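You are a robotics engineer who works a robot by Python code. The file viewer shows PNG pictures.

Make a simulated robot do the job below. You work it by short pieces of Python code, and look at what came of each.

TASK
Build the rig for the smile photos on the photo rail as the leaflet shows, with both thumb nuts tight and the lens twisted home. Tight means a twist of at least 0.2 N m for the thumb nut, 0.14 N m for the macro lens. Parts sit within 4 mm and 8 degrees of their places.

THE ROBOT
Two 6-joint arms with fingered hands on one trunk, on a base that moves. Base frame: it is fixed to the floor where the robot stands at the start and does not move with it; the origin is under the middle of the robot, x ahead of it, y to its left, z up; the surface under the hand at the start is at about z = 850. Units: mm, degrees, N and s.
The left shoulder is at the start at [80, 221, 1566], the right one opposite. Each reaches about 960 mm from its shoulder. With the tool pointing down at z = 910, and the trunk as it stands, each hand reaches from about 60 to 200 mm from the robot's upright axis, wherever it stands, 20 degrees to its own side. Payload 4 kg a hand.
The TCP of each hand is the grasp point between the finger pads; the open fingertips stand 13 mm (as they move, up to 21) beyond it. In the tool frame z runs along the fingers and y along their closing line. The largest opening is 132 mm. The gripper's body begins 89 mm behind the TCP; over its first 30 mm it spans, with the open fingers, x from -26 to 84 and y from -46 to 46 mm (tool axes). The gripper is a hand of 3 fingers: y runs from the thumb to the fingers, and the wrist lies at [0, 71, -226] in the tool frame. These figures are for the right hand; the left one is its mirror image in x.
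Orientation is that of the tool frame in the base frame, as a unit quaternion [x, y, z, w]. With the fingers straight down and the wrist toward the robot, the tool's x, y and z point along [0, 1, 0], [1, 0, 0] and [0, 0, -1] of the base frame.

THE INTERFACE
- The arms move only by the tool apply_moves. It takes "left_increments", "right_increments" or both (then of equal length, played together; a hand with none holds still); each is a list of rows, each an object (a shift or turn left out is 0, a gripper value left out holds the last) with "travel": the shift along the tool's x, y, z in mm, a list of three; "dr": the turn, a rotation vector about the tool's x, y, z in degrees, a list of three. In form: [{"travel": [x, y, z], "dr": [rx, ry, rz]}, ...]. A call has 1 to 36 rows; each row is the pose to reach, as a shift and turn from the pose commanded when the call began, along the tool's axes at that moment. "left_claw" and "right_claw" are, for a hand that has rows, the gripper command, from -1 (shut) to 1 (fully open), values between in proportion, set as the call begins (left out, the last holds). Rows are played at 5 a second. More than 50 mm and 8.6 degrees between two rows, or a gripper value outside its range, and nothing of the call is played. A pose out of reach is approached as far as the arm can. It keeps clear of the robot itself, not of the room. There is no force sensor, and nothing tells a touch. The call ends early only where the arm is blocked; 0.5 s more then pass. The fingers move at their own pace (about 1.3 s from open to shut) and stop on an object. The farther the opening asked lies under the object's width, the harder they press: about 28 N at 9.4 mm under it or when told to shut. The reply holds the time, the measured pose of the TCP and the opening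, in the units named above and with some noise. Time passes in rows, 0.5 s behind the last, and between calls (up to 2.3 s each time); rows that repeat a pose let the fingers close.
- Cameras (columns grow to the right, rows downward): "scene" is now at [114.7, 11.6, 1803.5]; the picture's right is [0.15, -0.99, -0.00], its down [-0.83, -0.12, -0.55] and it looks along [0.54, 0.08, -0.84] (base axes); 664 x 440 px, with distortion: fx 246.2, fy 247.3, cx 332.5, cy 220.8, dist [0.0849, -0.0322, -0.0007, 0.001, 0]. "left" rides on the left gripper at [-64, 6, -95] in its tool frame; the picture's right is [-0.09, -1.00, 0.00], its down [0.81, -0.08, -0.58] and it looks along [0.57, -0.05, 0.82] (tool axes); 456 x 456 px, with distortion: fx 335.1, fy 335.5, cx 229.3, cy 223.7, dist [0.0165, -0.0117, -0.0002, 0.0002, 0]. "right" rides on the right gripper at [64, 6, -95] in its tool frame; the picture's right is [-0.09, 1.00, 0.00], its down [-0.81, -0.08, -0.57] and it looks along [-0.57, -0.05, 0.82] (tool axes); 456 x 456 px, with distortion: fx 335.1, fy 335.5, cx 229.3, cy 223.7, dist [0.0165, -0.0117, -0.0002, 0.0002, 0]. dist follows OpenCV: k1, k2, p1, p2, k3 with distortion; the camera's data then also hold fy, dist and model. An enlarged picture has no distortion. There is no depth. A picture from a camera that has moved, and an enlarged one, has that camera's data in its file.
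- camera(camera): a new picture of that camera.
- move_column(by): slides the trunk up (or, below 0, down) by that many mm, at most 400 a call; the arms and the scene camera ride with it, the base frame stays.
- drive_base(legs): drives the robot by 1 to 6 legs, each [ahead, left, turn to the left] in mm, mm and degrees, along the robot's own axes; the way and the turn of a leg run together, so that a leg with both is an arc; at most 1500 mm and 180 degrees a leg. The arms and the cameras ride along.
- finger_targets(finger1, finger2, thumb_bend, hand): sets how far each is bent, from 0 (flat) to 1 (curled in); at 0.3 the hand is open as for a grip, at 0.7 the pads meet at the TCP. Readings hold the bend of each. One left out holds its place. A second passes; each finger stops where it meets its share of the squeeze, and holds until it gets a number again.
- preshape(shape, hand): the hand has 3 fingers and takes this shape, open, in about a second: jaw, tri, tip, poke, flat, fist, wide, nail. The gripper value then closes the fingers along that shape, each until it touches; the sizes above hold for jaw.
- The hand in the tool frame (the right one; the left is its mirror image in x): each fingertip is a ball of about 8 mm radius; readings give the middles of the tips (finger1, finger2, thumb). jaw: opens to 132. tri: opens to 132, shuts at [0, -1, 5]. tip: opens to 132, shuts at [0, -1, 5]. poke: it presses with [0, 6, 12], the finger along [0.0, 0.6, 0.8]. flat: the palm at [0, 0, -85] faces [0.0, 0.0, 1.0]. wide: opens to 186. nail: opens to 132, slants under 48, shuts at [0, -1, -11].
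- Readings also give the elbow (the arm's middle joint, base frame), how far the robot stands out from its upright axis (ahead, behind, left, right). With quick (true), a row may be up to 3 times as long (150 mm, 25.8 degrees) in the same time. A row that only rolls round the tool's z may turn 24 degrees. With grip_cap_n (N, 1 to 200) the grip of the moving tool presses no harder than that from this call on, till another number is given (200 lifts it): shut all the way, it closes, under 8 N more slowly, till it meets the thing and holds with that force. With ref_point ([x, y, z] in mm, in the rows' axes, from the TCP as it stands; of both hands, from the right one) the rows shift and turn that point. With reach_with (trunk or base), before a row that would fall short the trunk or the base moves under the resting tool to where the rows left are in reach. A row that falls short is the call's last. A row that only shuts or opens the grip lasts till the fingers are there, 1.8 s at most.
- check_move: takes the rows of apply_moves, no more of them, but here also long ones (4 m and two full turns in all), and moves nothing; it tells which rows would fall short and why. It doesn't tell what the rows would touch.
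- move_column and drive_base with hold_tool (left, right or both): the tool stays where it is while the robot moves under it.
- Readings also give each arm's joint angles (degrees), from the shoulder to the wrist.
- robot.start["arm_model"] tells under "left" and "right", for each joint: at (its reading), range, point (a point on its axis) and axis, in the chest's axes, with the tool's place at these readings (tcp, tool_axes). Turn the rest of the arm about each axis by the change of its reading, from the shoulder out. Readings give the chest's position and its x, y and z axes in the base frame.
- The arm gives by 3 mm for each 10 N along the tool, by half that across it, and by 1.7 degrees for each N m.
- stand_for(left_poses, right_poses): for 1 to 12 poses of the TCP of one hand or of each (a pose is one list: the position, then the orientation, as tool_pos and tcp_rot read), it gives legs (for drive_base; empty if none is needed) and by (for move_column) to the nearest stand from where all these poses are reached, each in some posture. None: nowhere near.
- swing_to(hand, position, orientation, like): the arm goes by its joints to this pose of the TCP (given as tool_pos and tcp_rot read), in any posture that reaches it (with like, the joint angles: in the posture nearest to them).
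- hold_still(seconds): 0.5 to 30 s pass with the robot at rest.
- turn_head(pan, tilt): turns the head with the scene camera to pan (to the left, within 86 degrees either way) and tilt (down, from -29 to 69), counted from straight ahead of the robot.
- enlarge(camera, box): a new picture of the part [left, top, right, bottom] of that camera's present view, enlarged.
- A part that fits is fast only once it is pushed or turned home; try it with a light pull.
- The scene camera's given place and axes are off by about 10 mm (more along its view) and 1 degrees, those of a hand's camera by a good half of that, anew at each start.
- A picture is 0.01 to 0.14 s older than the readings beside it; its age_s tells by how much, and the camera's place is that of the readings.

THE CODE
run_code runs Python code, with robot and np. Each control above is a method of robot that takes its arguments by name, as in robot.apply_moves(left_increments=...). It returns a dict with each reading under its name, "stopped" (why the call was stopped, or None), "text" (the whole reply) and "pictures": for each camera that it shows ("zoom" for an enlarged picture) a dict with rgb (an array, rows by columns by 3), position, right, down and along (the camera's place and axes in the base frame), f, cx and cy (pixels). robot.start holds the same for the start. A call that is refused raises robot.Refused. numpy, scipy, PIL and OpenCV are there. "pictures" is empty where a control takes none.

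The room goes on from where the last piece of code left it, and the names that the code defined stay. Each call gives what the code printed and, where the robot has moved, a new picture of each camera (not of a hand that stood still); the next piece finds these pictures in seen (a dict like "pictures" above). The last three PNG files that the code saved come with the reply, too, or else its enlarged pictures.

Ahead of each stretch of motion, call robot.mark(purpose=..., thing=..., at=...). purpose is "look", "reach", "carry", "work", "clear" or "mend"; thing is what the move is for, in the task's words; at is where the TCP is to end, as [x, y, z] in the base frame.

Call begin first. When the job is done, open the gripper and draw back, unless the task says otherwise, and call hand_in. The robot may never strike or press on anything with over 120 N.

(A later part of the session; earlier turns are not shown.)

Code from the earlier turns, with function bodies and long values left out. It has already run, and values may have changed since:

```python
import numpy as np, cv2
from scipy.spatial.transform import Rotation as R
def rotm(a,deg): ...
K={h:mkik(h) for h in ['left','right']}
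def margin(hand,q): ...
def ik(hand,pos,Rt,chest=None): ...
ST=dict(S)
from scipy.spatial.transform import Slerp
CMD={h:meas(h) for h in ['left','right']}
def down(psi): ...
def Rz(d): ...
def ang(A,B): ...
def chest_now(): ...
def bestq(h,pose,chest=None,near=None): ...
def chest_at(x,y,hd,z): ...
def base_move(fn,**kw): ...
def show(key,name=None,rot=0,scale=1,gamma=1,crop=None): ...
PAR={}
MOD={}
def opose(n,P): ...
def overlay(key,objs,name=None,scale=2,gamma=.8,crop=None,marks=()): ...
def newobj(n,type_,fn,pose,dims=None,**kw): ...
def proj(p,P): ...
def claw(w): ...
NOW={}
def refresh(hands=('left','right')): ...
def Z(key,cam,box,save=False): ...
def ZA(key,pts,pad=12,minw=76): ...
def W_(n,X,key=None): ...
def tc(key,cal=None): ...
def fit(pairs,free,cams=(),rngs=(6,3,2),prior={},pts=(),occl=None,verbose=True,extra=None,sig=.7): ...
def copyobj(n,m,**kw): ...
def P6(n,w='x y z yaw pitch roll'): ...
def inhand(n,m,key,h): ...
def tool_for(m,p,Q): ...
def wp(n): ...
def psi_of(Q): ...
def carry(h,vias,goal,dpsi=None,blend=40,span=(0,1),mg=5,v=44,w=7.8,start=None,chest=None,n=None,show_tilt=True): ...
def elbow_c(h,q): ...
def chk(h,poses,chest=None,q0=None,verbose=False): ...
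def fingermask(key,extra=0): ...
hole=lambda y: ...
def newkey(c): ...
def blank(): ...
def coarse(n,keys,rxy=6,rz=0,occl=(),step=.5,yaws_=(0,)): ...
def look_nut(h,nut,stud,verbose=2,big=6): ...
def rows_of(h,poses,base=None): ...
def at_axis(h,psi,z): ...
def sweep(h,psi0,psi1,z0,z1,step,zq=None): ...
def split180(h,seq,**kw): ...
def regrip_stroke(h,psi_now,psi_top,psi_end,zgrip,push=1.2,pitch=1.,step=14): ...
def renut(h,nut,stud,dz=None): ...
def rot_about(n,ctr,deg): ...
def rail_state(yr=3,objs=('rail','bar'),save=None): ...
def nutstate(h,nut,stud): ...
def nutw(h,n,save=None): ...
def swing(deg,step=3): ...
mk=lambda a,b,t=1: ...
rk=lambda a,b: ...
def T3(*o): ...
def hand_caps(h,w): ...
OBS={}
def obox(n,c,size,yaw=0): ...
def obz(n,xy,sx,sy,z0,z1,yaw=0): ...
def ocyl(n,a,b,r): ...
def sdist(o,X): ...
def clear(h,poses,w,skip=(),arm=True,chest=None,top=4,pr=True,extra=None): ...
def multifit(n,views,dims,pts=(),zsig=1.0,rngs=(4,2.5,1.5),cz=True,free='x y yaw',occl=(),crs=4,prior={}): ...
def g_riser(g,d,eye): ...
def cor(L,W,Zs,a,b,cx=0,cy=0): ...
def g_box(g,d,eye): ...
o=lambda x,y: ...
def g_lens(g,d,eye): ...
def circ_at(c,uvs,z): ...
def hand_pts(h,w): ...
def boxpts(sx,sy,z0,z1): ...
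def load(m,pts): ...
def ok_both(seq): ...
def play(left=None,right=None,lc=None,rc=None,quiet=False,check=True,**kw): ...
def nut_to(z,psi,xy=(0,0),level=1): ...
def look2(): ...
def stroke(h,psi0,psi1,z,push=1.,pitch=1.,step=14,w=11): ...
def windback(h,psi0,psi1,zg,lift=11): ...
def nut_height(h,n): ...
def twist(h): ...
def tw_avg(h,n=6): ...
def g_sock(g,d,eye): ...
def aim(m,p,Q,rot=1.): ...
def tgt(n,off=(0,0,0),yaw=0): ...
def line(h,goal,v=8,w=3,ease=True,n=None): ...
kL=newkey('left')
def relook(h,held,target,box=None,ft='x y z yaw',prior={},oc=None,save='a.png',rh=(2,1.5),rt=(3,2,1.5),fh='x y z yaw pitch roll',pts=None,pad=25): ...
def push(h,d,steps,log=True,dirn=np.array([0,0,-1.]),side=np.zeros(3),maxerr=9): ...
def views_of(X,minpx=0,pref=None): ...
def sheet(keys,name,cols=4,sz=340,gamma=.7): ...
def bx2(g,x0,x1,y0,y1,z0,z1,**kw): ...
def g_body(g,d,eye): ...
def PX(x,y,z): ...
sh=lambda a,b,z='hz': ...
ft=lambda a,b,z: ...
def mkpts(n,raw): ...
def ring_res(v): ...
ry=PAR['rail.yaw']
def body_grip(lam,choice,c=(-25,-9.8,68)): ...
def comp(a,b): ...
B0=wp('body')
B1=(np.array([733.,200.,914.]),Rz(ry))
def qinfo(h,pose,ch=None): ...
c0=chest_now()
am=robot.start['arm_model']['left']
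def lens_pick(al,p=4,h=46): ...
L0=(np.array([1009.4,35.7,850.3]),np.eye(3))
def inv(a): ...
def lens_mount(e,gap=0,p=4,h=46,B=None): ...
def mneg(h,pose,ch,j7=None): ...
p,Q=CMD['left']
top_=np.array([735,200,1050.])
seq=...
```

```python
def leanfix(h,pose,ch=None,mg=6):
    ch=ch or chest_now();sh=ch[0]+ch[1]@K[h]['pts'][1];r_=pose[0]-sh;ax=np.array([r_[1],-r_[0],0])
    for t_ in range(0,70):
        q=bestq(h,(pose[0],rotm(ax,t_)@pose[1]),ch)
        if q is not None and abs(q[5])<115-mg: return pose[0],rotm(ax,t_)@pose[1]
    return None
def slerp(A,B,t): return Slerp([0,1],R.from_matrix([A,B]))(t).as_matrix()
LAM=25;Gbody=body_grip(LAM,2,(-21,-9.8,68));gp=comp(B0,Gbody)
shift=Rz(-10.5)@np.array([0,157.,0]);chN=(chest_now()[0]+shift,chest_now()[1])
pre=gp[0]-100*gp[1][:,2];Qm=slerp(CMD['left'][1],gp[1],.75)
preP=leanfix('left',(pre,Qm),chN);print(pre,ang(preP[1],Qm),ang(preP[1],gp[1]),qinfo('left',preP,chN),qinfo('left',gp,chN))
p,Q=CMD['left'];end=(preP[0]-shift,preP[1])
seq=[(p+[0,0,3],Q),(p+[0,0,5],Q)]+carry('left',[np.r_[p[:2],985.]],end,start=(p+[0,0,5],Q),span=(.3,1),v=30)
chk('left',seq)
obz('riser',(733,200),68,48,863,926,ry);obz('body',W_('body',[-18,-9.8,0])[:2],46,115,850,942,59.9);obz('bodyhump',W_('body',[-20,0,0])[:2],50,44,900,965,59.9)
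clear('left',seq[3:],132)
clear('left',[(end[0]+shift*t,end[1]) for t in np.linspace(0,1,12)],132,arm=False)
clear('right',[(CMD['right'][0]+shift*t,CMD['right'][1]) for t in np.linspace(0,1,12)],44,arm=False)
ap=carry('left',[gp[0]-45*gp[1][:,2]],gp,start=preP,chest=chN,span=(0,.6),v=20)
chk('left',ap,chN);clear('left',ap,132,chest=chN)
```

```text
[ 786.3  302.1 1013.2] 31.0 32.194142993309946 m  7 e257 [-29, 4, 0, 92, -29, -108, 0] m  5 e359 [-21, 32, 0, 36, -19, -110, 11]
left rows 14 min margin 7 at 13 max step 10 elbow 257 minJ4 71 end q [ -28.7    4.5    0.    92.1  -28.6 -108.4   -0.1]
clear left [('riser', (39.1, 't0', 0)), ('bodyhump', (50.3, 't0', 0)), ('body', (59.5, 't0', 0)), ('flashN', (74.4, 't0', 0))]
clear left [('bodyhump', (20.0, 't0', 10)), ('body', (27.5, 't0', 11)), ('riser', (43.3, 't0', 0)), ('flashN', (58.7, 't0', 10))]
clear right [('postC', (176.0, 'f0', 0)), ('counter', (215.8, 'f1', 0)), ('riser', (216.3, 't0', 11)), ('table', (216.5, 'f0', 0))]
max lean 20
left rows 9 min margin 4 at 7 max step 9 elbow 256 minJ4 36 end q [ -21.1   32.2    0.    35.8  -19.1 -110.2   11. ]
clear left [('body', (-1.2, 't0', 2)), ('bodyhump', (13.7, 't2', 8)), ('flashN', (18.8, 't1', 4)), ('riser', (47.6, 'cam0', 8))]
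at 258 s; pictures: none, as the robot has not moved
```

```python
for back,up in[(0,0),(25,8),(50,18),(60,30),(70,45),(80,60),(60,60)]:
    P_=gp[0]+B0[1]@np.array([-back,0,up]);lf=leanfix('left',(P_,gp[1]),chN,3)
    print(back,up,P_.round(),'lean %.0f'%ang(lf[1],gp[1]),qinfo('left',lf,chN),end=' ');clear('left',[lf],132,chest=chN,top=3)
for bx,by in[(230,270),(215,250),(200,250),(230,300)]:
    ch=chest_at(bx,by,-10.5,1584);print(bx,by,'pick',qinfo('left',gp,ch),'place',qinfo('left',comp(B1,Gbody),ch))
    for back,up in[(25,8),(50,18),(70,45)]:
        P_=gp[0]+B0[1]@np.array([-back,0,up]);lf=leanfix('left',(P_,gp[1]),ch,3);print('   ',back,up,'lean %.0f'%ang(lf[1],gp[1]) if lf else None,end='')
    print()
```

```text
0 0 [807. 339. 923.] lean 0 m  5 e359 [-21, 32, 0, 36, -19, -110, 11] clear left [('body', (5.7, 'f2', 0)), ('bodyhump', (13.7, 't2', 0)), ('flashN', (26.6, 't0', 0))]
25 8 [795. 317. 931.] lean 8 m  3 e318 [-24, 24, 0, 53, -18, -112, 14] clear left [('body', (7.4, 't0', 0)), ('flashN', (8.8, 't0', 0)), ('bodyhump', (31.4, 't2', 0))]
50 18 [782. 295. 941.] lean 14 m  3 e294 [-27, 19, 0, 63, -17, -112, 18] clear left [('flashN', (1.7, 't0', 0)), ('body', (21.3, 'f0', 0)), ('bodyhump', (38.3, 't0', 0))]
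60 30 [777. 287. 953.] lean 18 m  3 e282 [-29, 16, 0, 69, -17, -112, 20] clear left [('flashN', (9.9, 't0', 0)), ('body', (32.8, 't0', 0)), ('bodyhump', (43.2, 't0', 0))]
70 45 [772. 278. 968.] lean 22 m  3 e272 [-30, 13, 0, 76, -16, -112, 21] clear left [('flashN', (22.1, 't0', 0)), ('body', (42.1, 't0', 0)), ('bodyhump', (49.3, 't0', 0))]
80 60 [767. 269. 983.] lean 26 m  4 e264 [-32, 10, 0, 81, -16, -111, 23] clear left [('flashN', (35.2, 't0', 0)), ('body', (51.9, 't0', 0)), ('bodyhump', (56.4, 't0', 0))]
60 60 [777. 287. 983.] lean 25 m  3 e268 [-30, 11, 0, 81, -18, -112, 20] clear left [('flashN', (26.5, 't0', 0)), ('body', (32.2, 't0', 0)), ('bodyhump', (40.5, 't0', 0))]
230 270 pick m  7 e374 [-17, 33, 0, 34, -21, -108, 8] place m  6 e255 [-12, -3, 0, 96, 16, -49, -166]
    25 8 lean 0    50 18 lean 12    70 45 lean 21
215 250 pick m  9 e387 [-15, 35, 0, 31, -23, -106, 6] place m  1 e259 [-8, -2, 0, 95, 19, -50, -171]
    25 8 lean 0    50 18 lean 9    70 45 lean 19
200 250 pick None place m  0 e266 [-8, 1, 0, 92, 20, -50, -172]
    25 8 lean 0    50 18 lean 0    70 45 lean 17
230 300 pick m 12 e393 [-20, 41, 0, 20, -19, -103, 13] place m 11 e258 [-16, -1, 0, 94, 12, -48, -161]
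    25 8 lean 0    50 18 lean 0    70 45 lean 20
at 258 s; pictures: none, as the robot has not moved
```

```python
leg=[-16,150,0];shift=Rz(-10.5)@np.array([leg[0],leg[1],0.]);chN=(chest_now()[0]+shift,chest_now()[1]);print(chN[0])
Qm=slerp(CMD['left'][1],gp[1],.85)
preP=leanfix('left',(gp[0]+B0[1]@np.array([-90,0,68]),Qm),chN,5);print(preP[0],ang(preP[1],Qm),qinfo('left',preP,chN),qinfo('left',gp,chN))
p,Q=CMD['left'];end=(preP[0]-shift,preP[1])
seq=[(p+[0,0,3],Q),(p+[0,0,5],Q)]+carry('left',[np.r_[p[:2],985.]],end,start=(p+[0,0,5],Q),span=(.3,1),v=30)
a=chk('left',seq)
b=clear('left',seq[2:],132)
c=clear('left',[(end[0]+shift*t,end[1]) for t in np.linspace(0,1,12)],132,arm=False)
if a and b>8 and c>12:
    robot.mark(purpose='clear',thing='riser',at=end[0].tolist())
    play(left=seq,lc=1)
    robot.mark(purpose='reach',thing='camera body',at=preP[0].tolist())
    base_move(robot.drive_base,legs=[leg])
```

```text
[ 233.7  292.8 1585.3]
[762.3 260.8 990.6] 28.000000000000004 m  5 e262 [-32, 10, 0, 83, -22, -110, 11] m  9 e382 [-20, 37, 0, 27, -19, -106, 11]
max lean 2
left rows 15 min margin 5 at 13 max step 10 elbow 261 minJ4 71 end q [ -31.7    9.7    0.    83.   -21.7 -109.5   10.9]
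clear left [('riser', (21.7, 't0', 10)), ('bodyhump', (49.7, 't0', 0)), ('body', (53.7, 't0', 0)), ('table', (66.4, 'f0', 0))]
clear left [('riser', (20.5, 't0', 2)), ('flashN', (40.2, 't0', 11)), ('body', (49.6, 't0', 11)), ('bodyhump', (52.6, 't0', 11))]
left pos [749.5 109.6 992. ] err [-1.2 -0.9  1.4] rot err [0.07, -0.25, 0.34] w 131.8 t 261.8
[235.5, 295.3, -10.2] [234.3, 297.2, 1585.0] t 263.7
left [761.5, 264.2, 990.5] [0.844, 0.435, 0.298, 0.1]
right [710.9, -36.0, 1081.0] [0.996, -0.086, 0.002, 0.001]
at 264 s; pictures: scene, right, left
```

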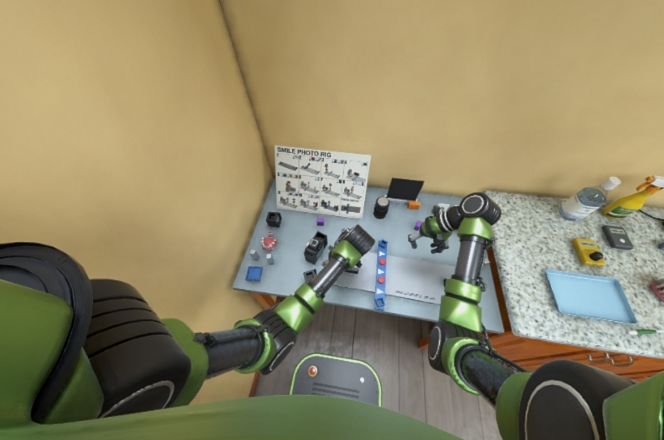

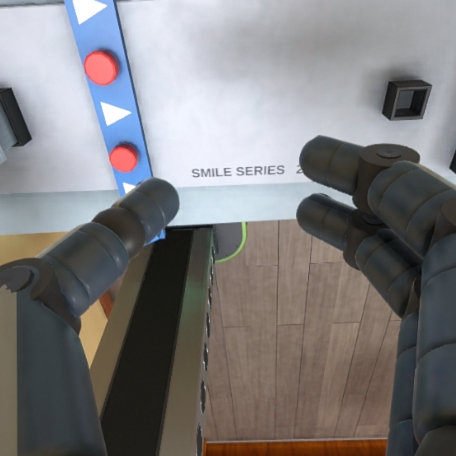

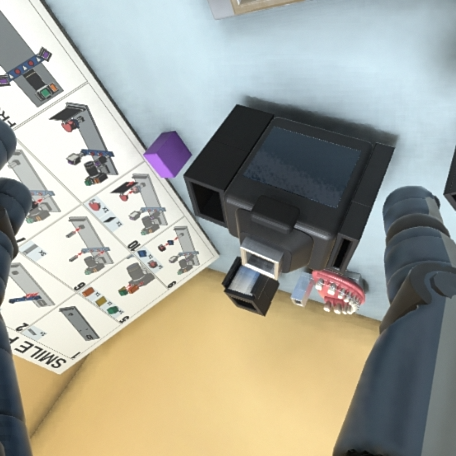

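```python
refresh()
kb=newkey('left');Z(kb,'left',[170,85,410,325]);fingermask(kb)
print(coarse('body',[kb],5,2,yaws_=(-1,0,1)))
fit([('body',kb)],P6('body','x y z yaw'),rngs=(3,2,1.5),prior={'body.z':(850.3,1.)})
overlay(kb,['body'],'a.png',2,.6)
Z('l40j','left',[215,235,375,395]);Z('l40p','left',[130,115,206,191])
ZA('s40L',[[722,595,860],[975,545,918],[678,360,900],[965,328,870]],pad=8);show('s40L','b.png',0,1.5,.8)
```

```text
(np.float64(0.9557536730551304), array([ 2. , -1.5,  2. ]), 0)
body.x=812.79(0.08)  body.y=362.43(0.06)  body.z=851.66(0.06)  body.yaw=59.78(0.07)
body/l_103 n229 m0.23
at 264 s; pictures: a.png, b.png
```

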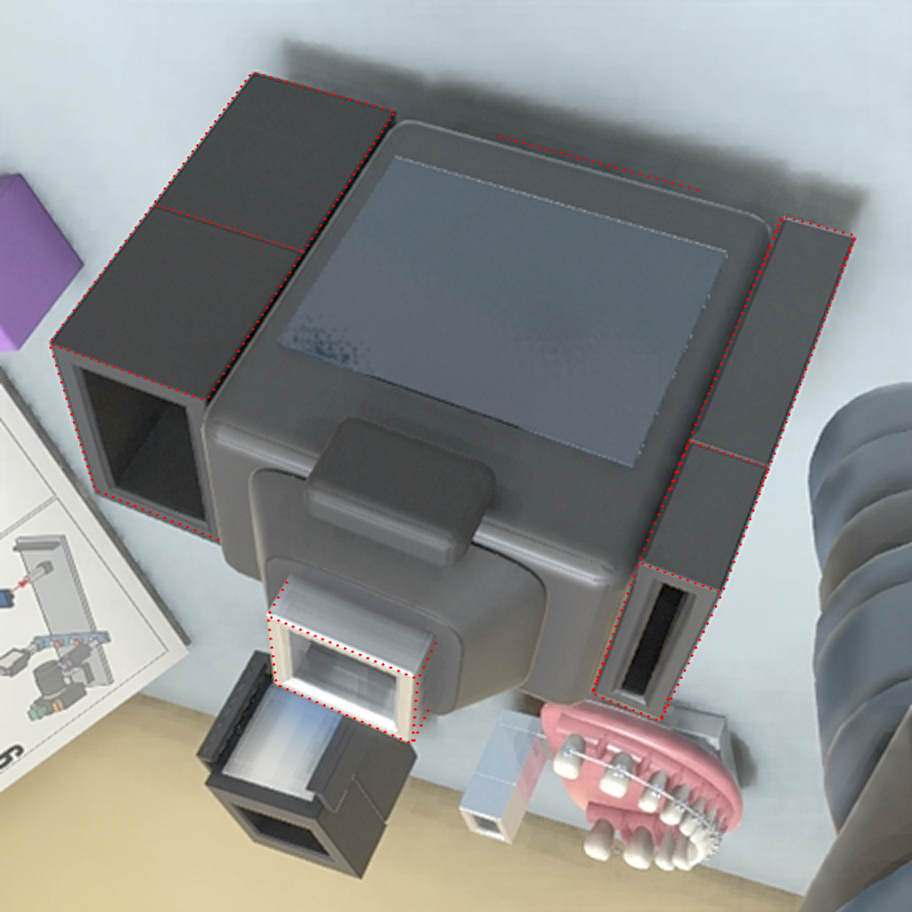

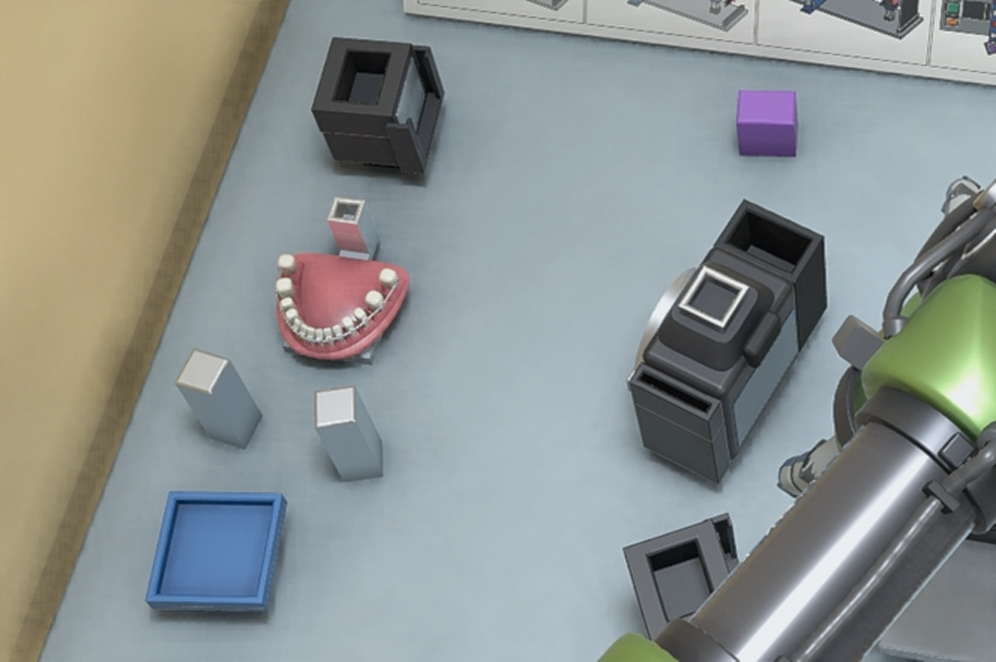

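```python
B0=wp('body');gp=comp(B0,Gbody)
obz('body',W_('body',[-18,-9.8,0])[:2],46,115,850,940,59.8);obz('bodyhump',W_('body',[-20,0,0])[:2],50,44,900,965,59.8)
ap=carry('left',[gp[0]+B0[1]@np.array([-48,0,20])],gp,span=(0,.62),v=18,mg=3,blend=30)
a=chk('left',ap);b=clear('left',ap,132)
for x in ap: print(x[0].round(),round(ang(x[1],gp[1])),end=' ');clear('left',[x],132,top=2)
print(qinfo('left',comp(B1,Gbody)))
```

```text
max lean 10
left rows 9 min margin 3 at 5 max step 12 elbow 266 minJ4 24 end q [ -20.1   38.7    0.    24.3  -19.4 -105.2   11.8]
clear left [('body', (6.6, 'f2', 8)), ('flashN', (8.0, 't0', 3)), ('bodyhump', (14.6, 't2', 8)), ('riser', (48.8, 'cam0', 8))]
[766. 268. 985.] 26 clear left [('flashN', (33.4, 't0', 0)), ('body', (43.8, 't0', 0))]
[772. 276. 973.] 23 clear left [('flashN', (22.7, 't0', 0)), ('body', (35.7, 't0', 0))]
[777. 284. 961.] 19 clear left [('flashN', (13.7, 't0', 0)), ('body', (29.0, 't0', 0))]
[784. 294. 950.] 15 clear left [('flashN', (8.0, 't0', 0)), ('body', (21.9, 't0', 0))]
[790. 305. 941.] 10 clear left [('flashN', (8.1, 't0', 0)), ('body', (14.2, 'f0', 0))]
[795. 312. 936.] 4 clear left [('body', (8.5, 'f0', 0)), ('flashN', (15.0, 't0', 0))]
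[802. 324. 931.] 0 clear left [('body', (7.8, 't0', 0)), ('flashN', (22.5, 't0', 0))]
[807. 333. 926.] 0 clear left [('body', (7.8, 't0', 0)), ('bodyhump', (17.2, 't2', 0))]
[810. 338. 924.] 0 clear left [('body', (6.6, 'f2', 0)), ('bodyhump', (14.6, 't2', 0))]
m 11 e256 [-16, -1, 0, 95, 12, -48, -161]
at 264 s; pictures: none, as the robot has not moved
```

```python
print(OBS['flashN'])
vs=views_of([678,360,890],.9)
for v in vs: print(v)
show('l11f','a.png',0,2,.55);show('r35f','b.png',0,2,.55);show('l30f','c.png',0,2,.55)
```

```text
('b', array([678. , 360. , 884.5]), array([26. , 29. , 34.5]), array([[ 1. , -0.3,  0. ],
       [ 0.3,  1. ,  0. ],
       [ 0. ,  0. ,  1. ]]))
(np.float64(5.25), 'l11f', [604.0, 459.0, 1044.0])
(np.float64(4.43), 'r35f', [652.0, -4.0, 1008.0])
(np.float64(2.99), 'l2rail', [638.0, 417.0, 1176.0])
(np.float64(1.96), 'l11', [604.0, 459.0, 1044.0])
(np.float64(1.65), 's12', [415.0, 122.0, 1820.0])
(np.float64(1.64), 's11b', [415.0, 122.0, 1820.0])
(np.float64(1.51), 's_102', [317.0, 140.0, 1839.0])
(np.float64(1.4), 's40L', [329.0, 293.0, 1839.0])
(np.float64(1.34), 'l1', [257.0, 346.0, 1177.0])
(np.float64(1.31), 'l2', [638.0, 417.0, 1176.0])
(np.float64(1.27), 's1L', [95.0, 17.0, 1820.0])
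(np.float64(1.21), 's2L', [417.0, 123.0, 1820.0])
(np.float64(1.16), 'l0', [679.0, 160.0, 1123.0])
(np.float64(1.08), 's34', [353.0, 135.0, 1839.0])
(np.float64(1.03), 'r_60', [634.0, -5.0, 972.0])
(np.float64(1.03), 'r_58', [633.0, -2.0, 976.0])
(np.float64(1.03), 'r_56', [632.0, -3.0, 979.0])
(np.float64(0.97), 'r35', [652.0, -4.0, 1008.0])
at 264 s; pictures: a.png, b.png, c.png
```

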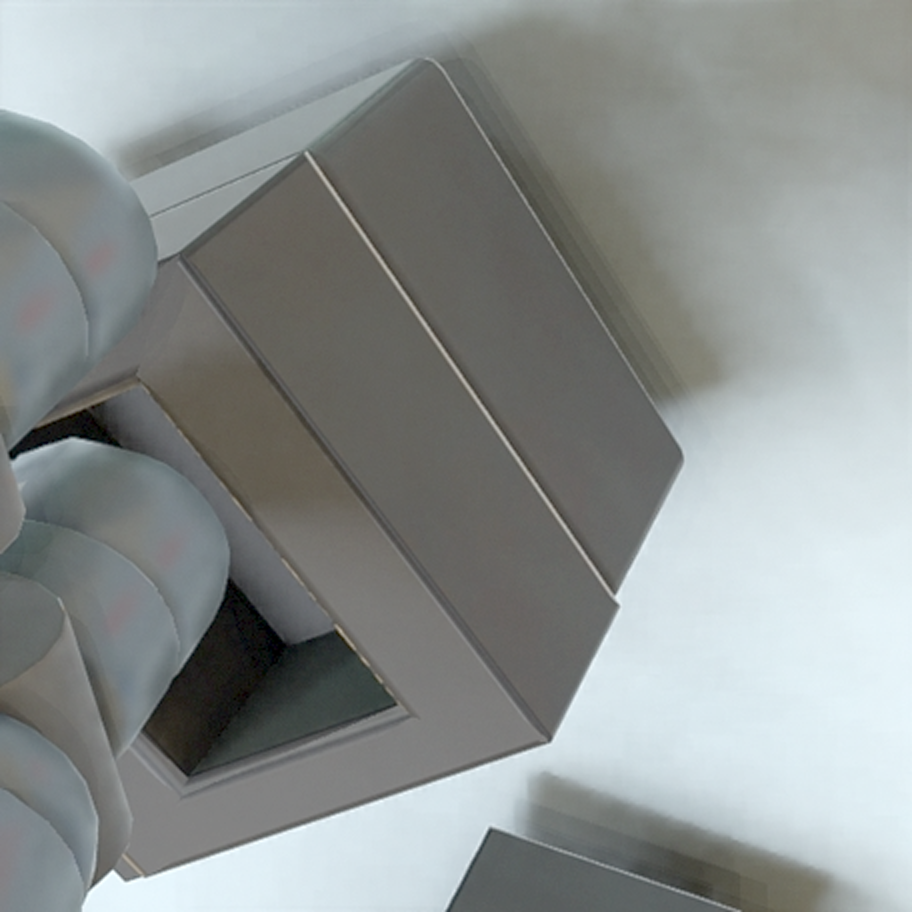

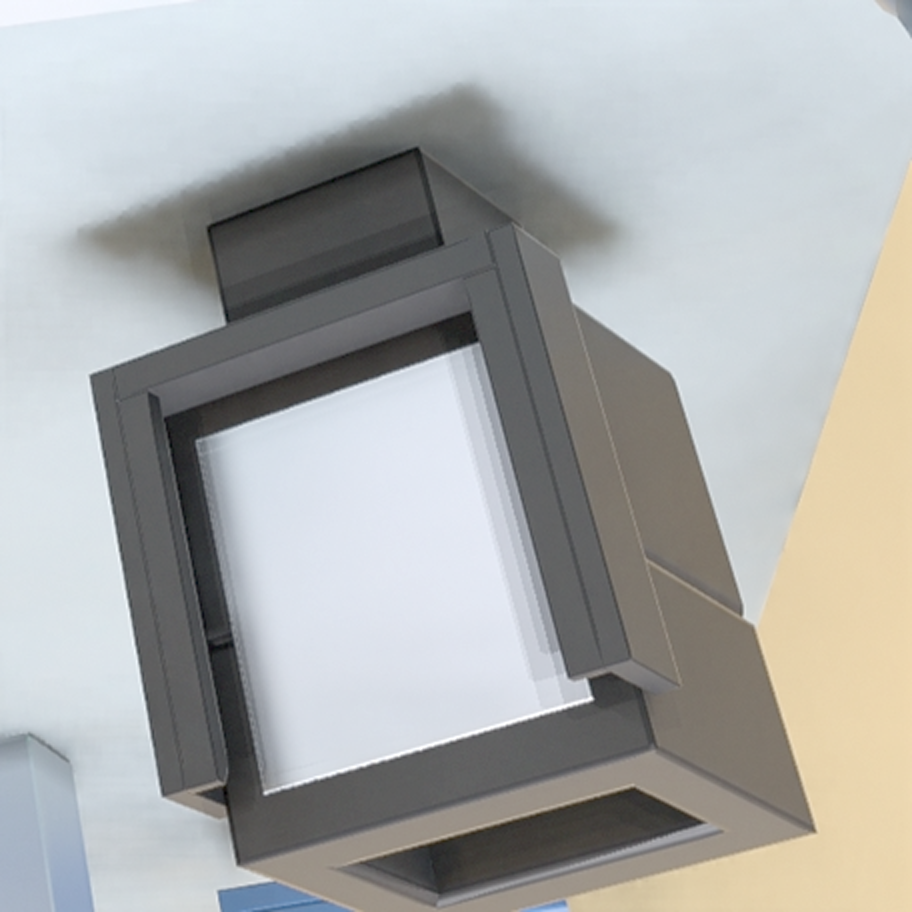

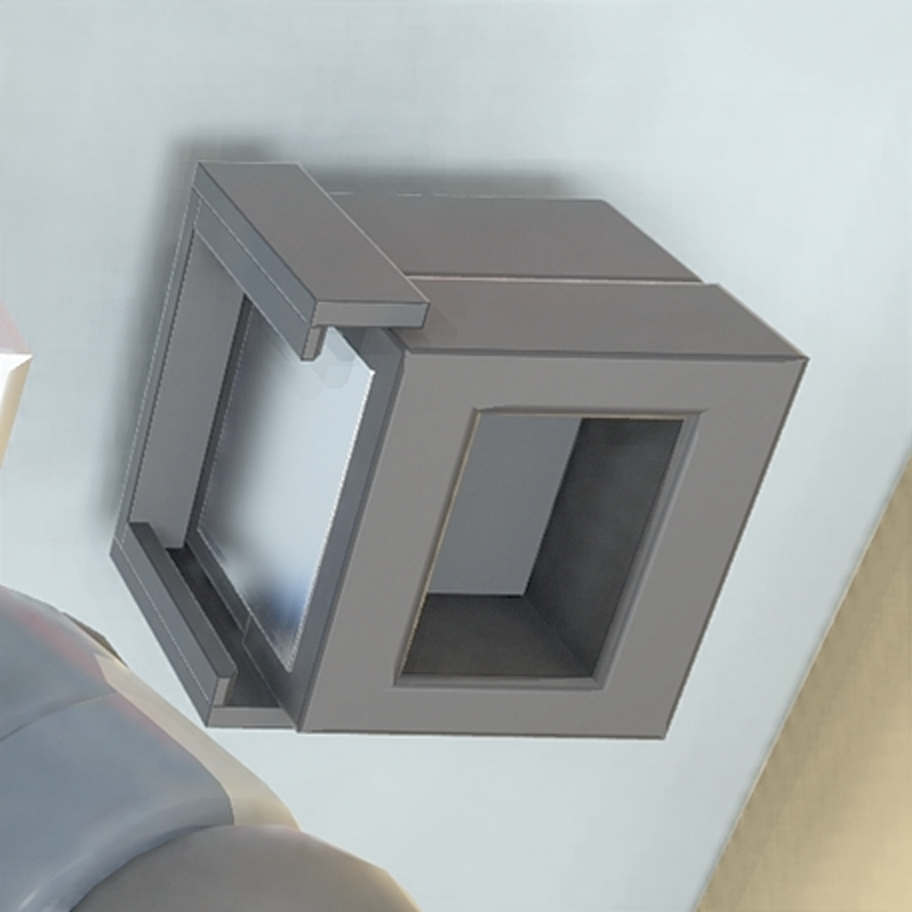

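```python
def g_flash(g,d,eye):
    g.box(0,0,d('f'),d('f'),0,d('z0'),top=False)
    cx=(d('bx0')+d('bx1'))/2;D=d('bx1')-d('bx0')
    g.box(cx,0,D,d('W'),d('z0'),d('H'));g.loop(g.rect(cx,0,D,d('W'),d('zs'),0))
    g.loop(g.rect((d('wx0')+d('wx1'))/2,0,d('wx1')-d('wx0'),2*d('wy'),d('H'),0))
    for s in(1,-1):
        y=s*d('hw');g.loop([[d('hx0'),y,d('hz0')],[d('hx1'),y,d('hz0')],[d('hx1'),y,d('hz1')],[d('hx0'),y,d('hz1')]])
        g.solid((d('hx0')+d('hx1'))/2,s*(d('hw')-1.5),d('hx1')-d('hx0'),3,d('hz0'),d('hz1'));g.solid(d('hx1')-1,s*(d('hw')+d('ly'))/2,2,d('hw')-d('ly'),d('hz0'),d('hz1'))
        g.seg([d('hx1'),y,d('hz1')],[d('hx1'),s*d('ly'),d('hz1')]);g.seg([d('hx1'),s*d('ly'),d('hz1')],[d('hx1'),s*d('ly'),d('lz')])
    g.seg([d('hx1'),d('hw'),d('hz0')],[d('hx1'),-d('hw'),d('hz0')]);g.solid((d('bx1')+d('hx1'))/2,0,d('hx1')-d('bx1'),2*d('hw'),d('hz0'),d('lz'))
dims=dict(f=26,z0=18,bx0=-22,bx1=22,W=48,H=68,zs=46,wx0=-12,wx1=12,wy=17,hw=27,hx0=19,hx1=31,hz0=16,hz1=60,ly=20,lz=20,hi=24,lx=29)
newobj('flN','flash',g_flash,[678,365,850.3,-74],dims);newobj('flF','flash',g_flash,[975,545,850.3,-95])
T_=lambda x,s,z='H':PX(x,'%d*W/2'%s,z);Hh=lambda x,s,z:PX(x,'%d*hw'%s,z);Wl=lambda x,s:PX(x,'%d*wy'%s,'H')
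rawN={'r35f':(2,(0,0),[(PX('f/2','f/2',0),207,227),(PX('f/2','-f/2',0),418,149),(T_('bx1',1),237,864),(T_('bx1',-1),655,751),(T_('bx0',-1),816,831),(T_('bx0',-1,'zs'),756,625),(T_('bx0',-1,'z0'),674,374),(Hh('hx1',1,'hz0'),90,375),(Hh('hx1',-1,'hz0'),513,224),(Hh('hx1',1,'hz1'),161,796),(Hh('hx1',-1,'hz1'),632,659),(Hh('hx0',-1,'hz1'),681,686),(Hh('hx0',-1,'hz0'),560,258),(PX('hx1','-ly','hz1'),569,676),(PX('hx1','ly','hz1'),223,780),(PX('hx1','-ly','lz'),468,276),(PX('hx1','ly','lz'),148,391)]),
'l11f':(2,(0,0),[(T_('bx0',-1),181,258),(T_('bx0',1),551,741),(T_('bx1',1),143,875),(T_('bx0',-1,'zs'),307,152),(T_('bx0',1,'zs'),619,605),(T_('bx0',-1,'z0'),428,57),(T_('bx0',1,'z0'),684,459),(Wl('wx0',-1),139,374),(Wl('wx0',1),416,716),(Wl('wx1',1),184,795)]),
's_102':(1.5,(0,0),[(T_('bx0',1),363,545),(T_('bx1',1),462,516),(T_('bx0',-1),385,645)])}
rawF={'l30f':(2,(0,0),[(T_('bx1',-1),405,350),(T_('bx0',-1),808,358),(T_('bx0',1),665,739),(T_('bx1',1),298,732),(Wl('wx1',-1),476,409),(Wl('wx0',-1),708,409),(Wl('wx0',1),602,688),(Wl('wx1',1),393,687),(Hh('hx1',-1,'hz1'),316,302),(Hh('hx0',-1,'hz1'),429,302),(Hh('hx1',-1,'hz0'),199,161),(Hh('hx0',-1,'hz0'),299,163),(Hh('hx1',1,'hz1'),207,727),(Hh('hx1',1,'hz0'),110,553),(PX('hx0','-hi','hz1'),425,327),(PX('hx1','-ly','hz1'),301,360),(PX('lx','-ly','hz1'),316,360),(T_('bx0',-1,'zs'),718,285),(T_('bx0',-1,'z0'),606,200)]),
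's40L':(1.5,(0,0),[(T_('bx1',1),416,46),(T_('bx0',1),332,38),(T_('bx0',-1),313,110),(T_('bx1',-1),399,118)])}
def bundle(objs,dims,edge=True,sxy=1.5,pr0={},keyz=1.):
    """objs: {name: raw}; shared sizes, then one copy per view"""
    t=MOD[next(iter(objs))]['type'];dn=[t+':'+q for q in dims]
    fit([],[q for n in objs for q in P6(n,'x y yaw')]+dn,pts=[p for n,r in objs.items() for p in mkpts(n,r)],prior=pr0,verbose=False)
    pts=[];fr=[];pr=dict(pr0);pairs=[]
    for n,r in objs.items():
        for k in r:
            m=n+'@'+k;copyobj(n,m);fr+=P6(m,'x y z yaw');pr.update({m+'.z':(PAR[n+'.z'],keyz),m+'.yaw':(PAR[n+'.yaw'],.5),m+'.x':(PAR[n+'.x'],sxy),m+'.y':(PAR[n+'.y'],sxy)});pts+=mkpts(m,{k:r[k]});pairs.append((m,k))
    fit(pairs if edge else [],fr+dn,pts=pts,prior=pr,rngs=(2,1.5),occl=[],verbose=False)
    print({q:round(float(PAR[t+':'+q]),1) for q in dims})
    for n in objs: print(n,np.round([PAR[q] for q in P6(n,'x y z yaw')],1))
    for m,k in pairs:
        e=[np.linalg.norm(proj(tc(k),W_(m,X(lambda q:PAR[t+':'+q]) if callable(X) else X))[0]-uv) for mm,kk,X,uv in pts if mm==m]
        print('  ',m,np.round([PAR[q] for q in P6(m,'x y z yaw')],1),'max pt err %.1f'%max(e) if e else '')
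bundle({'flN':rawN,'flF':rawF},list(dims))
overlay('r35f',['flN@r35f'],'a.png',1.5,.6);overlay('l30f',['flF@l30f'],'b.png',1.5,.6)
```

```text
{'f': 28.5, 'z0': 19.1, 'bx0': -24.9, 'bx1': 19.3, 'W': 47.7, 'H': 69.4, 'zs': 47.9, 'wx0': -15.6, 'wx1': 9.1, 'wy': 17.5, 'hw': 26.9, 'hx0': 14.6, 'hx1': 27.3, 'hz0': 17.5, 'hz1': 63.3, 'ly': 19.9, 'lz': 21.6, 'hi': 24.1, 'lx': 25.7}
flN [679.1 361.7 850.3 -73.2]
flF [968.7 535.4 850.3 -98. ]
   flN@r35f [678.4 359.7 851.  -73. ] max pt err 3.3
   flN@l11f [679.6 362.5 848.6 -73.1] max pt err 3.9
   flN@s_102 [679.4 362.6 850.7 -73. ] max pt err 3.1
   flF@l30f [969.3 537.3 849.5 -98.2] max pt err 3.8
   flF@s40L [967.8 537.4 850.3 -97.9] max pt err 4.1
at 264 s; pictures: a.png, b.png
```

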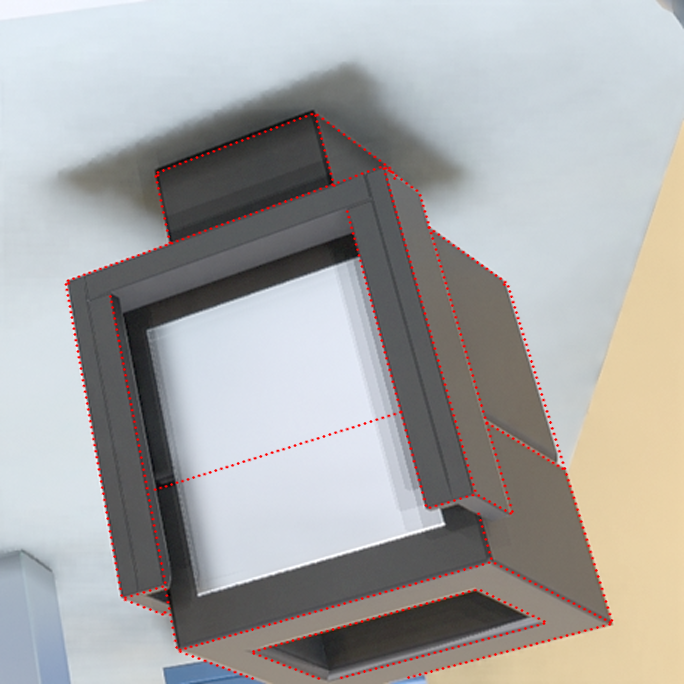

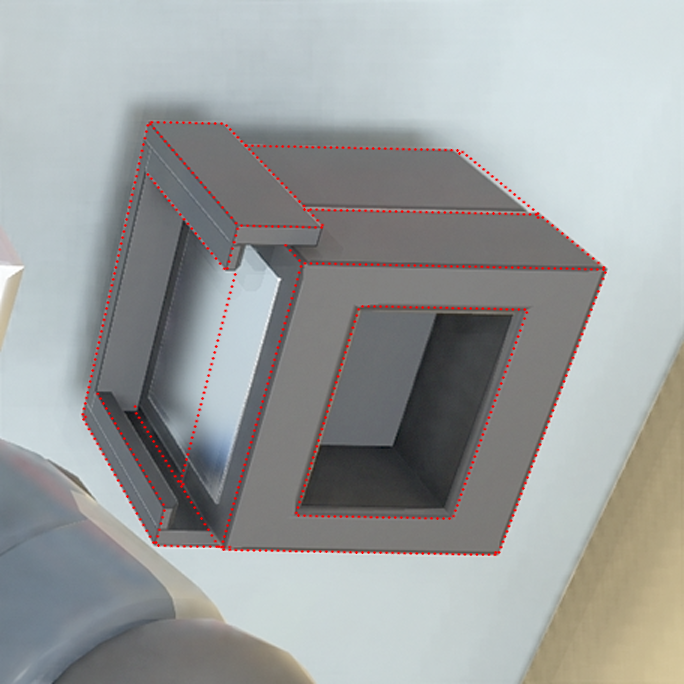

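```python
for n,o in(('flashN','flN'),('flashF','flF')): obz(n,W_(o,[1.2,0,0])[:2],53,54,850,920,PAR[o+'.yaw'])
ap=carry('left',[gp[0]+B0[1]@np.array([-46,0,25])],gp,span=(0,.62),v=18,mg=3,blend=30)
a=chk('left',ap);b=clear('left',ap,132);c=clear('left',ap,132,skip=('body',))
if a and b>5 and c>7:
    robot.mark(purpose='reach',thing='camera body',at=gp[0].tolist())
    play(left=ap)
    kb=newkey('left');Z(kb,'left',[0,0,456,456]);fingermask(kb)
    print(coarse('body',[kb],3,2,yaws_=(-.5,0,.5)))
    fit([('body',kb)],P6('body','x y z yaw'),rngs=(3,2,1.5),prior={'body.z':(850.3,1.5)})
    overlay(kb,['body'],'a.png',2,.6)
    tp,T=NOW['left'];print(comp(inv(wp('body')),(tp,T))[0],Gbody[0])
```

```text
max lean 12
left rows 9 min margin 4 at 5 max step 16 elbow 265 minJ4 24 end q [ -20.1   38.7    0.    24.3  -19.4 -105.2   11.8]
clear left [('body', (6.6, 'f2', 8)), ('flashN', (7.3, 't0', 4)), ('bodyhump', (14.6, 't2', 8)), ('riser', (48.8, 'cam0', 8))]
clear left [('flashN', (7.3, 't0', 4)), ('riser', (48.8, 'cam0', 8)), ('table', (55.8, 'f0', 8)), ('purL', (73.9, 'f0', 8))]
left pos [808.6 336.  923.7] err [-1.1 -1.6 -0.3] rot err [-0.0, -0.07, 0.09] w 131.8 t 266.0
(np.float64(0.9705746611024824), array([-0.5,  1. , -1. ]), 0.5)
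body.x=812.56(0.06)  body.y=363.37(0.05)  body.z=850.83(0.05)  body.yaw=59.58(0.07)
body/l_104 n192 m0.41
[-25.6 -10.4  72.8] [-23.   -9.8  72.3]
at 266 s; pictures: scene, left, a.png
```

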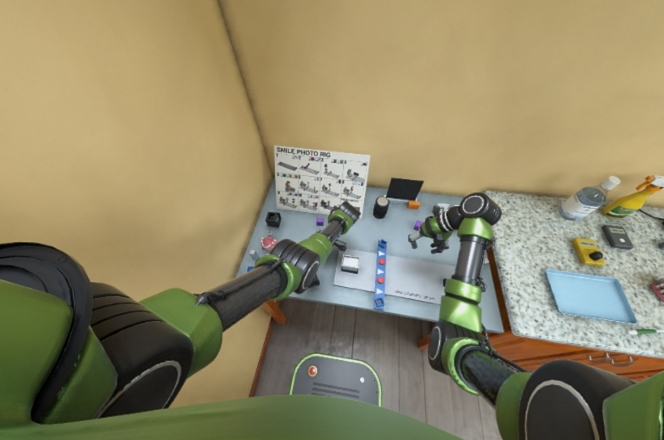

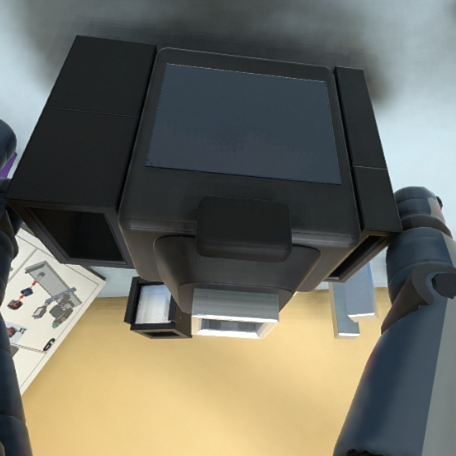

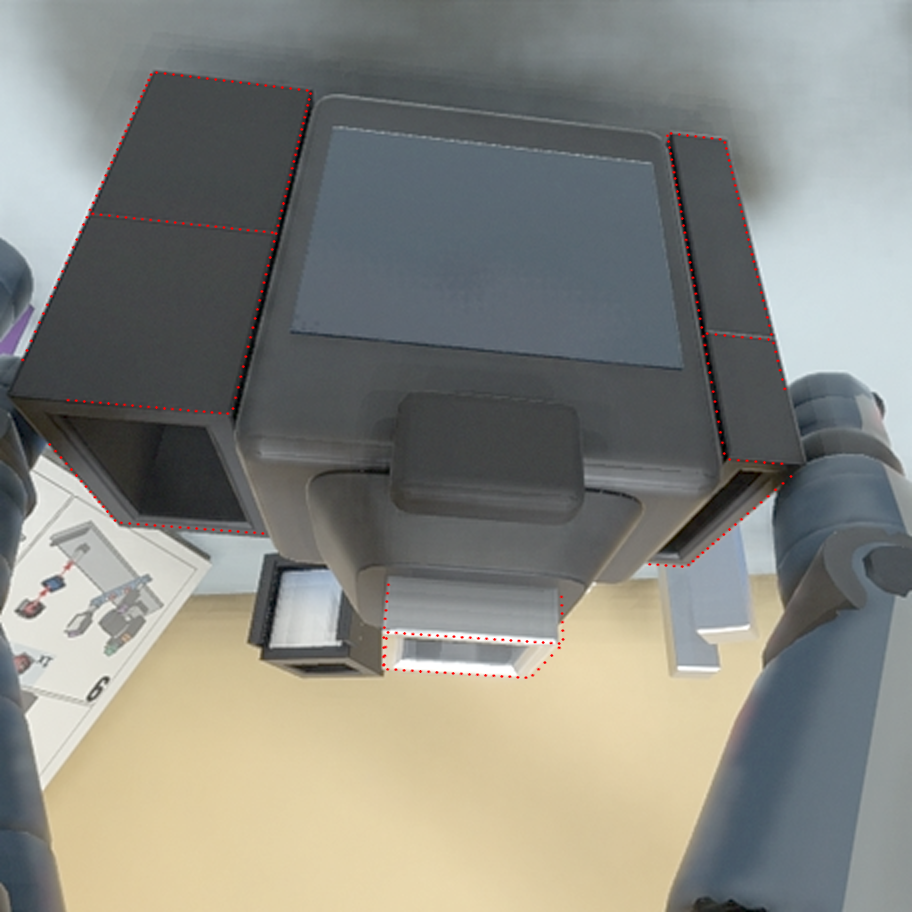

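```python
for q,v in dict(sy0=35.85,sy1=47.85,wy1=-35.85,wy0=-66.35,FH=12.5,hW=24.6).items(): PAR['body:'+q]=v
p,Q=CMD['left'];p=p+B0[1]@np.array([2.2,.5,0])
robot.mark(purpose='reach',thing='camera body',at=p.tolist())
play(left=[(p,Q)]*3,lc=claw(99))
kb=newkey('left');Z(kb,'left',[0,0,456,456]);fingermask(kb)
coarse('body',[kb],3,2,yaws_=(-1,0,1));fit([('body',kb)],P6('body'),rngs=(3,2,1.5),prior={'body.z':(850.3,1.5)})
overlay(kb,['body'],'a.png',1.5,.6);print(ST['left_fingertips'])
inhand('body','bodyH',kb,'left');print(opose('bodyH',PAR)[0])
# riser from the head camera
ks_=newkey('scene');ZA(ks_,[[733,200,900]],pad=20);coarse('riser',[ks_],4,1,occl=['riser','sockL'],yaws_=(-1,0,1));fit([('riser',ks_)],P6('riser','x y z yaw'),rngs=(3,2,1.5),occl=['riser','sockL'],prior={'riser.z':(864.5,1)});overlay(ks_,['riser','sockL'],'b.png',1.5)
```

```text
left pos [807.4 338.4 924.9] err [-2.9 -1.3  1. ] rot err [0.01, 0.03, 0.11] w 122.2 t 267.1
body.x=812.53(0.10)  body.y=363.41(0.08)  body.z=851.09(0.07)  body.yaw=59.47(0.08)  body.pitch=-0.39(0.10)  body.roll=0.43(0.08)
body/l_105 n159 m0.34
[[-11.8, 63.7, 6.0], [12.0, 64.1, 6.1], [0.3, -65.6, 7.0]]
[-9.3 -8.1 77.1]
riser.x=732.67(0.40)  riser.y=202.09(0.14)  riser.z=864.22(0.92)  riser.yaw=77.52(0.21)
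riser/s_106 n66 m0.23
at 267 s; pictures: scene, left, a.png, b.png
```

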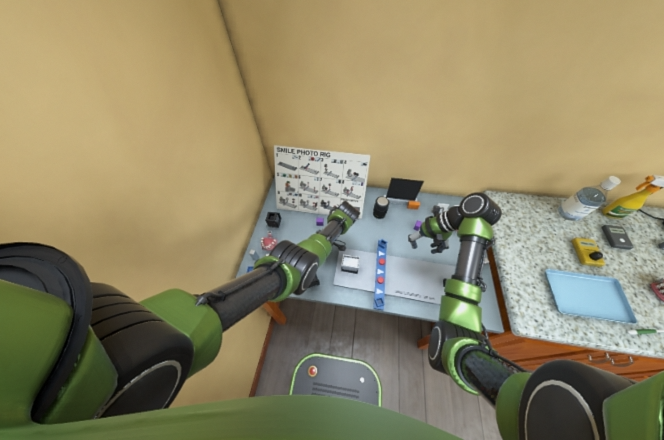

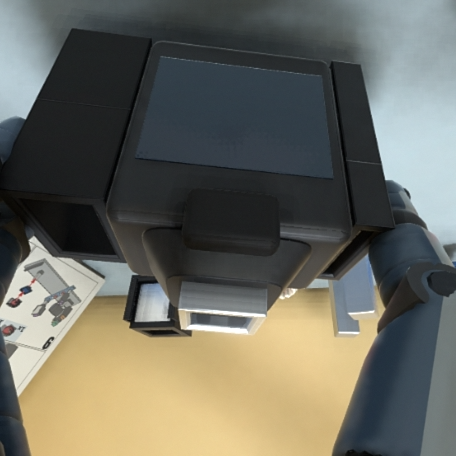

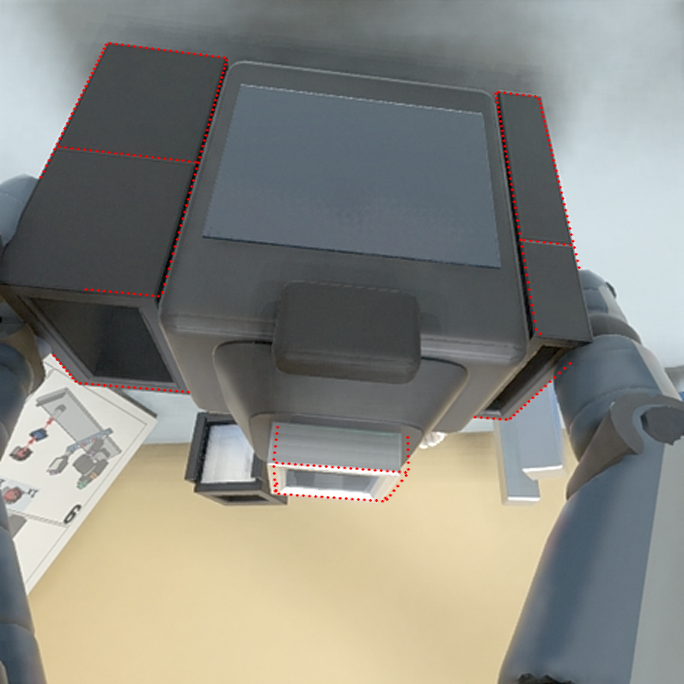

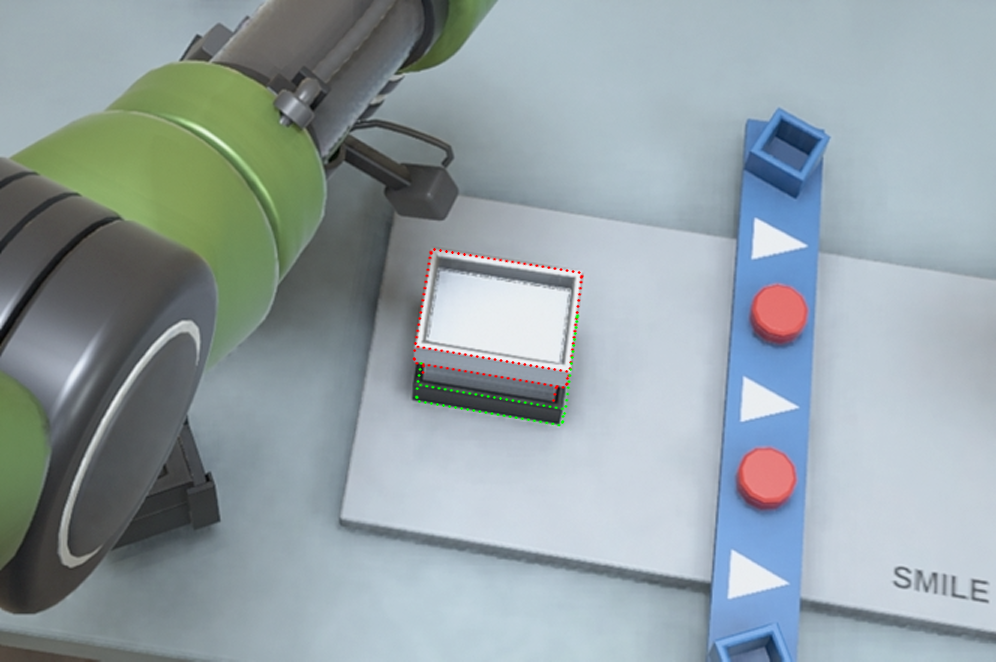

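```python
def body_pts():
    d=lambda k:PAR['body:'+k];P_=[]
    for x in np.linspace(d('x0'),d('x1'),4):
        for y in np.linspace(d('wy0'),d('sy1'),9): P_+=[[x,y,d('z0')],[x,y,50],[x,y,88]]
    for x in(-30,0,30):
        for y in(-20,0,20): P_.append([x,y,0])
    return np.array(P_)
RS=np.array([733.,201.,864.5]);ry=PAR['rail.yaw']
goal=tool_for('bodyH',RS+[0,0,61.3+16],Rz(ry));print(goal[0],psi_of(goal[1]),qinfo('left',goal))
p,Q=CMD['left']
seq=carry('left',[p+[0,0,60],np.r_[(p[:2]+goal[0][:2])/2+[8,8],1035.]],goal,dpsi=-162,span=(.06,.95),blend=45,v=30,w=7.5,mg=3)
chk('left',seq);ex=load('bodyH',body_pts())
for x in seq:
    hp,hQ=opose('bodyH',PAR);print(x[0].round(),'tilt %.0f'%np.degrees(np.arccos((x[1]@hQ)[2,2])),end=' ');clear('left',[x],114,skip=('body',),extra=ex,top=2)
```

```text
[ 730.6  225.7 1015.8] 167.87396302819272 m 13 e257 [-16, -1, 0, 99, 11, -54, -159]
max lean 6
left rows 25 min margin 3 at 1 max step 11 elbow 252 minJ4 42 end q [ -15.9   -1.3    0.    99.5   10.9  -53.6 -159.5]
[810. 340. 936.] tilt 3 clear left [('table', (9.9, 'load', 0)), ('flashN', (35.4, 't0', 0))]
[810. 340. 945.] tilt 6 clear left [('table', (18.2, 'load', 0)), ('flashN', (43.2, 't0', 0))]
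[810. 340. 954.] tilt 6 clear left [('table', (27.0, 'load', 0)), ('flashN', (53.0, 'load', 0))]
[810. 340. 962.] tilt 5 clear left [('table', (35.2, 'load', 0)), ('flashN', (59.1, 'load', 0))]
[810. 339. 969.] tilt 4 clear left [('table', (43.0, 'load', 0)), ('flashN', (64.8, 'load', 0))]
[808. 337. 976.] tilt 3 clear left [('table', (50.7, 'load', 0)), ('flashN', (68.0, 'load', 0))]
[807. 334. 983.] tilt 1 clear left [('table', (58.3, 'load', 0)), ('riser', (64.3, 'load', 0))]
[804. 331. 990.] tilt 1 clear left [('riser', (55.0, 'load', 0)), ('table', (65.4, 'load', 0))]
[802. 326. 997.] tilt 0 clear left [('riser', (47.0, 'load', 0)), ('table', (72.2, 'load', 0))]
[ 798.  321. 1003.] tilt 0 clear left [('riser', (41.5, 'load', 0)), ('flashN', (73.1, 'load', 0))]
[ 794.  315. 1009.] tilt 0 clear left [('riser', (39.6, 'load', 0)), ('flashN', (74.0, 'load', 0))]
[ 791.  310. 1015.] tilt 0 clear left [('riser', (39.0, 'load', 0)), ('flashN', (75.6, 'load', 0))]
[ 787.  304. 1019.] tilt 0 clear left [('riser', (38.0, 'load', 0)), ('flashN', (77.0, 'load', 0))]
[ 783.  299. 1023.] tilt 0 clear left [('riser', (37.9, 'load', 0)), ('flashN', (78.4, 'load', 0))]
[ 779.  293. 1026.] tilt 0 clear left [('riser', (38.4, 'load', 0)), ('flashN', (79.8, 'load', 0))]
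[ 775.  286. 1028.] tilt 0 clear left [('riser', (40.2, 'load', 0)), ('flashN', (81.4, 'load', 0))]
[ 770.  280. 1029.] tilt 0 clear left [('riser', (39.9, 'load', 0)), ('flashN', (82.7, 'load', 0))]
[ 766.  274. 1029.] tilt 0 clear left [('riser', (33.9, 'load', 0)), ('flashN', (83.9, 'load', 0))]
[ 761.  267. 1028.] tilt 0 clear left [('riser', (29.0, 'load', 0)), ('flashN', (85.1, 'load', 0))]
[ 756.  260. 1026.] tilt 0 clear left [('riser', (25.9, 'load', 0)), ('flashN', (84.9, 'load', 0))]
[ 751.  253. 1024.] tilt 0 clear left [('riser', (23.8, 'load', 0)), ('flashN', (82.2, 'load', 0))]
[ 746.  246. 1022.] tilt 0 clear left [('riser', (21.8, 'load', 0)), ('flashN', (79.8, 'load', 0))]
[ 741.  239. 1020.] tilt 0 clear left [('riser', (19.8, 'load', 0)), ('flashN', (77.9, 'load', 0))]
[ 736.  234. 1018.] tilt 0 clear left [('riser', (18.1, 'load', 0)), ('flashN', (77.3, 'load', 0))]
code159:14: RuntimeWarning: invalid value encountered in arccos
  hp,hQ=opose('bodyH',PAR);print(x[0].round(),'tilt %.0f'%np.degrees(np.arccos((x[1]@hQ)[2,2])),end=' ');clear('left',[x],114,skip=('body',),extra=ex,top=2)
[ 731.  226. 1016.] tilt nan clear left [('riser', (15.8, 'load', 0)), ('flashN', (81.6, 'load', 0))]
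at 267 s; pictures: none, as the robot has not moved
```

```python
robot.mark(purpose='carry',thing='camera body',at=goal[0].tolist())
play(left=[((CMD['left'][0]+seq[0][0])/2,slerp(CMD['left'][1],seq[0][1],.5))]+seq[:2])
kb=newkey('left');Z(kb,'left',[0,0,456,456]);fingermask(kb)
overlay(kb,['bodyH'],'a.png',2,.55);print(ST['left_fingertips'])
```

```text
left pos [809.2 336.7 944.2] err [-1.2 -3.1 -0.7] rot err [-0.08, 0.27, 0.04] w 119.7 t 268.4
[[-11.8, 63.7, 6.0], [11.6, 63.1, 6.1], [-0.6, -64.8, 6.2]]
at 268 s; pictures: scene, left, a.png
```

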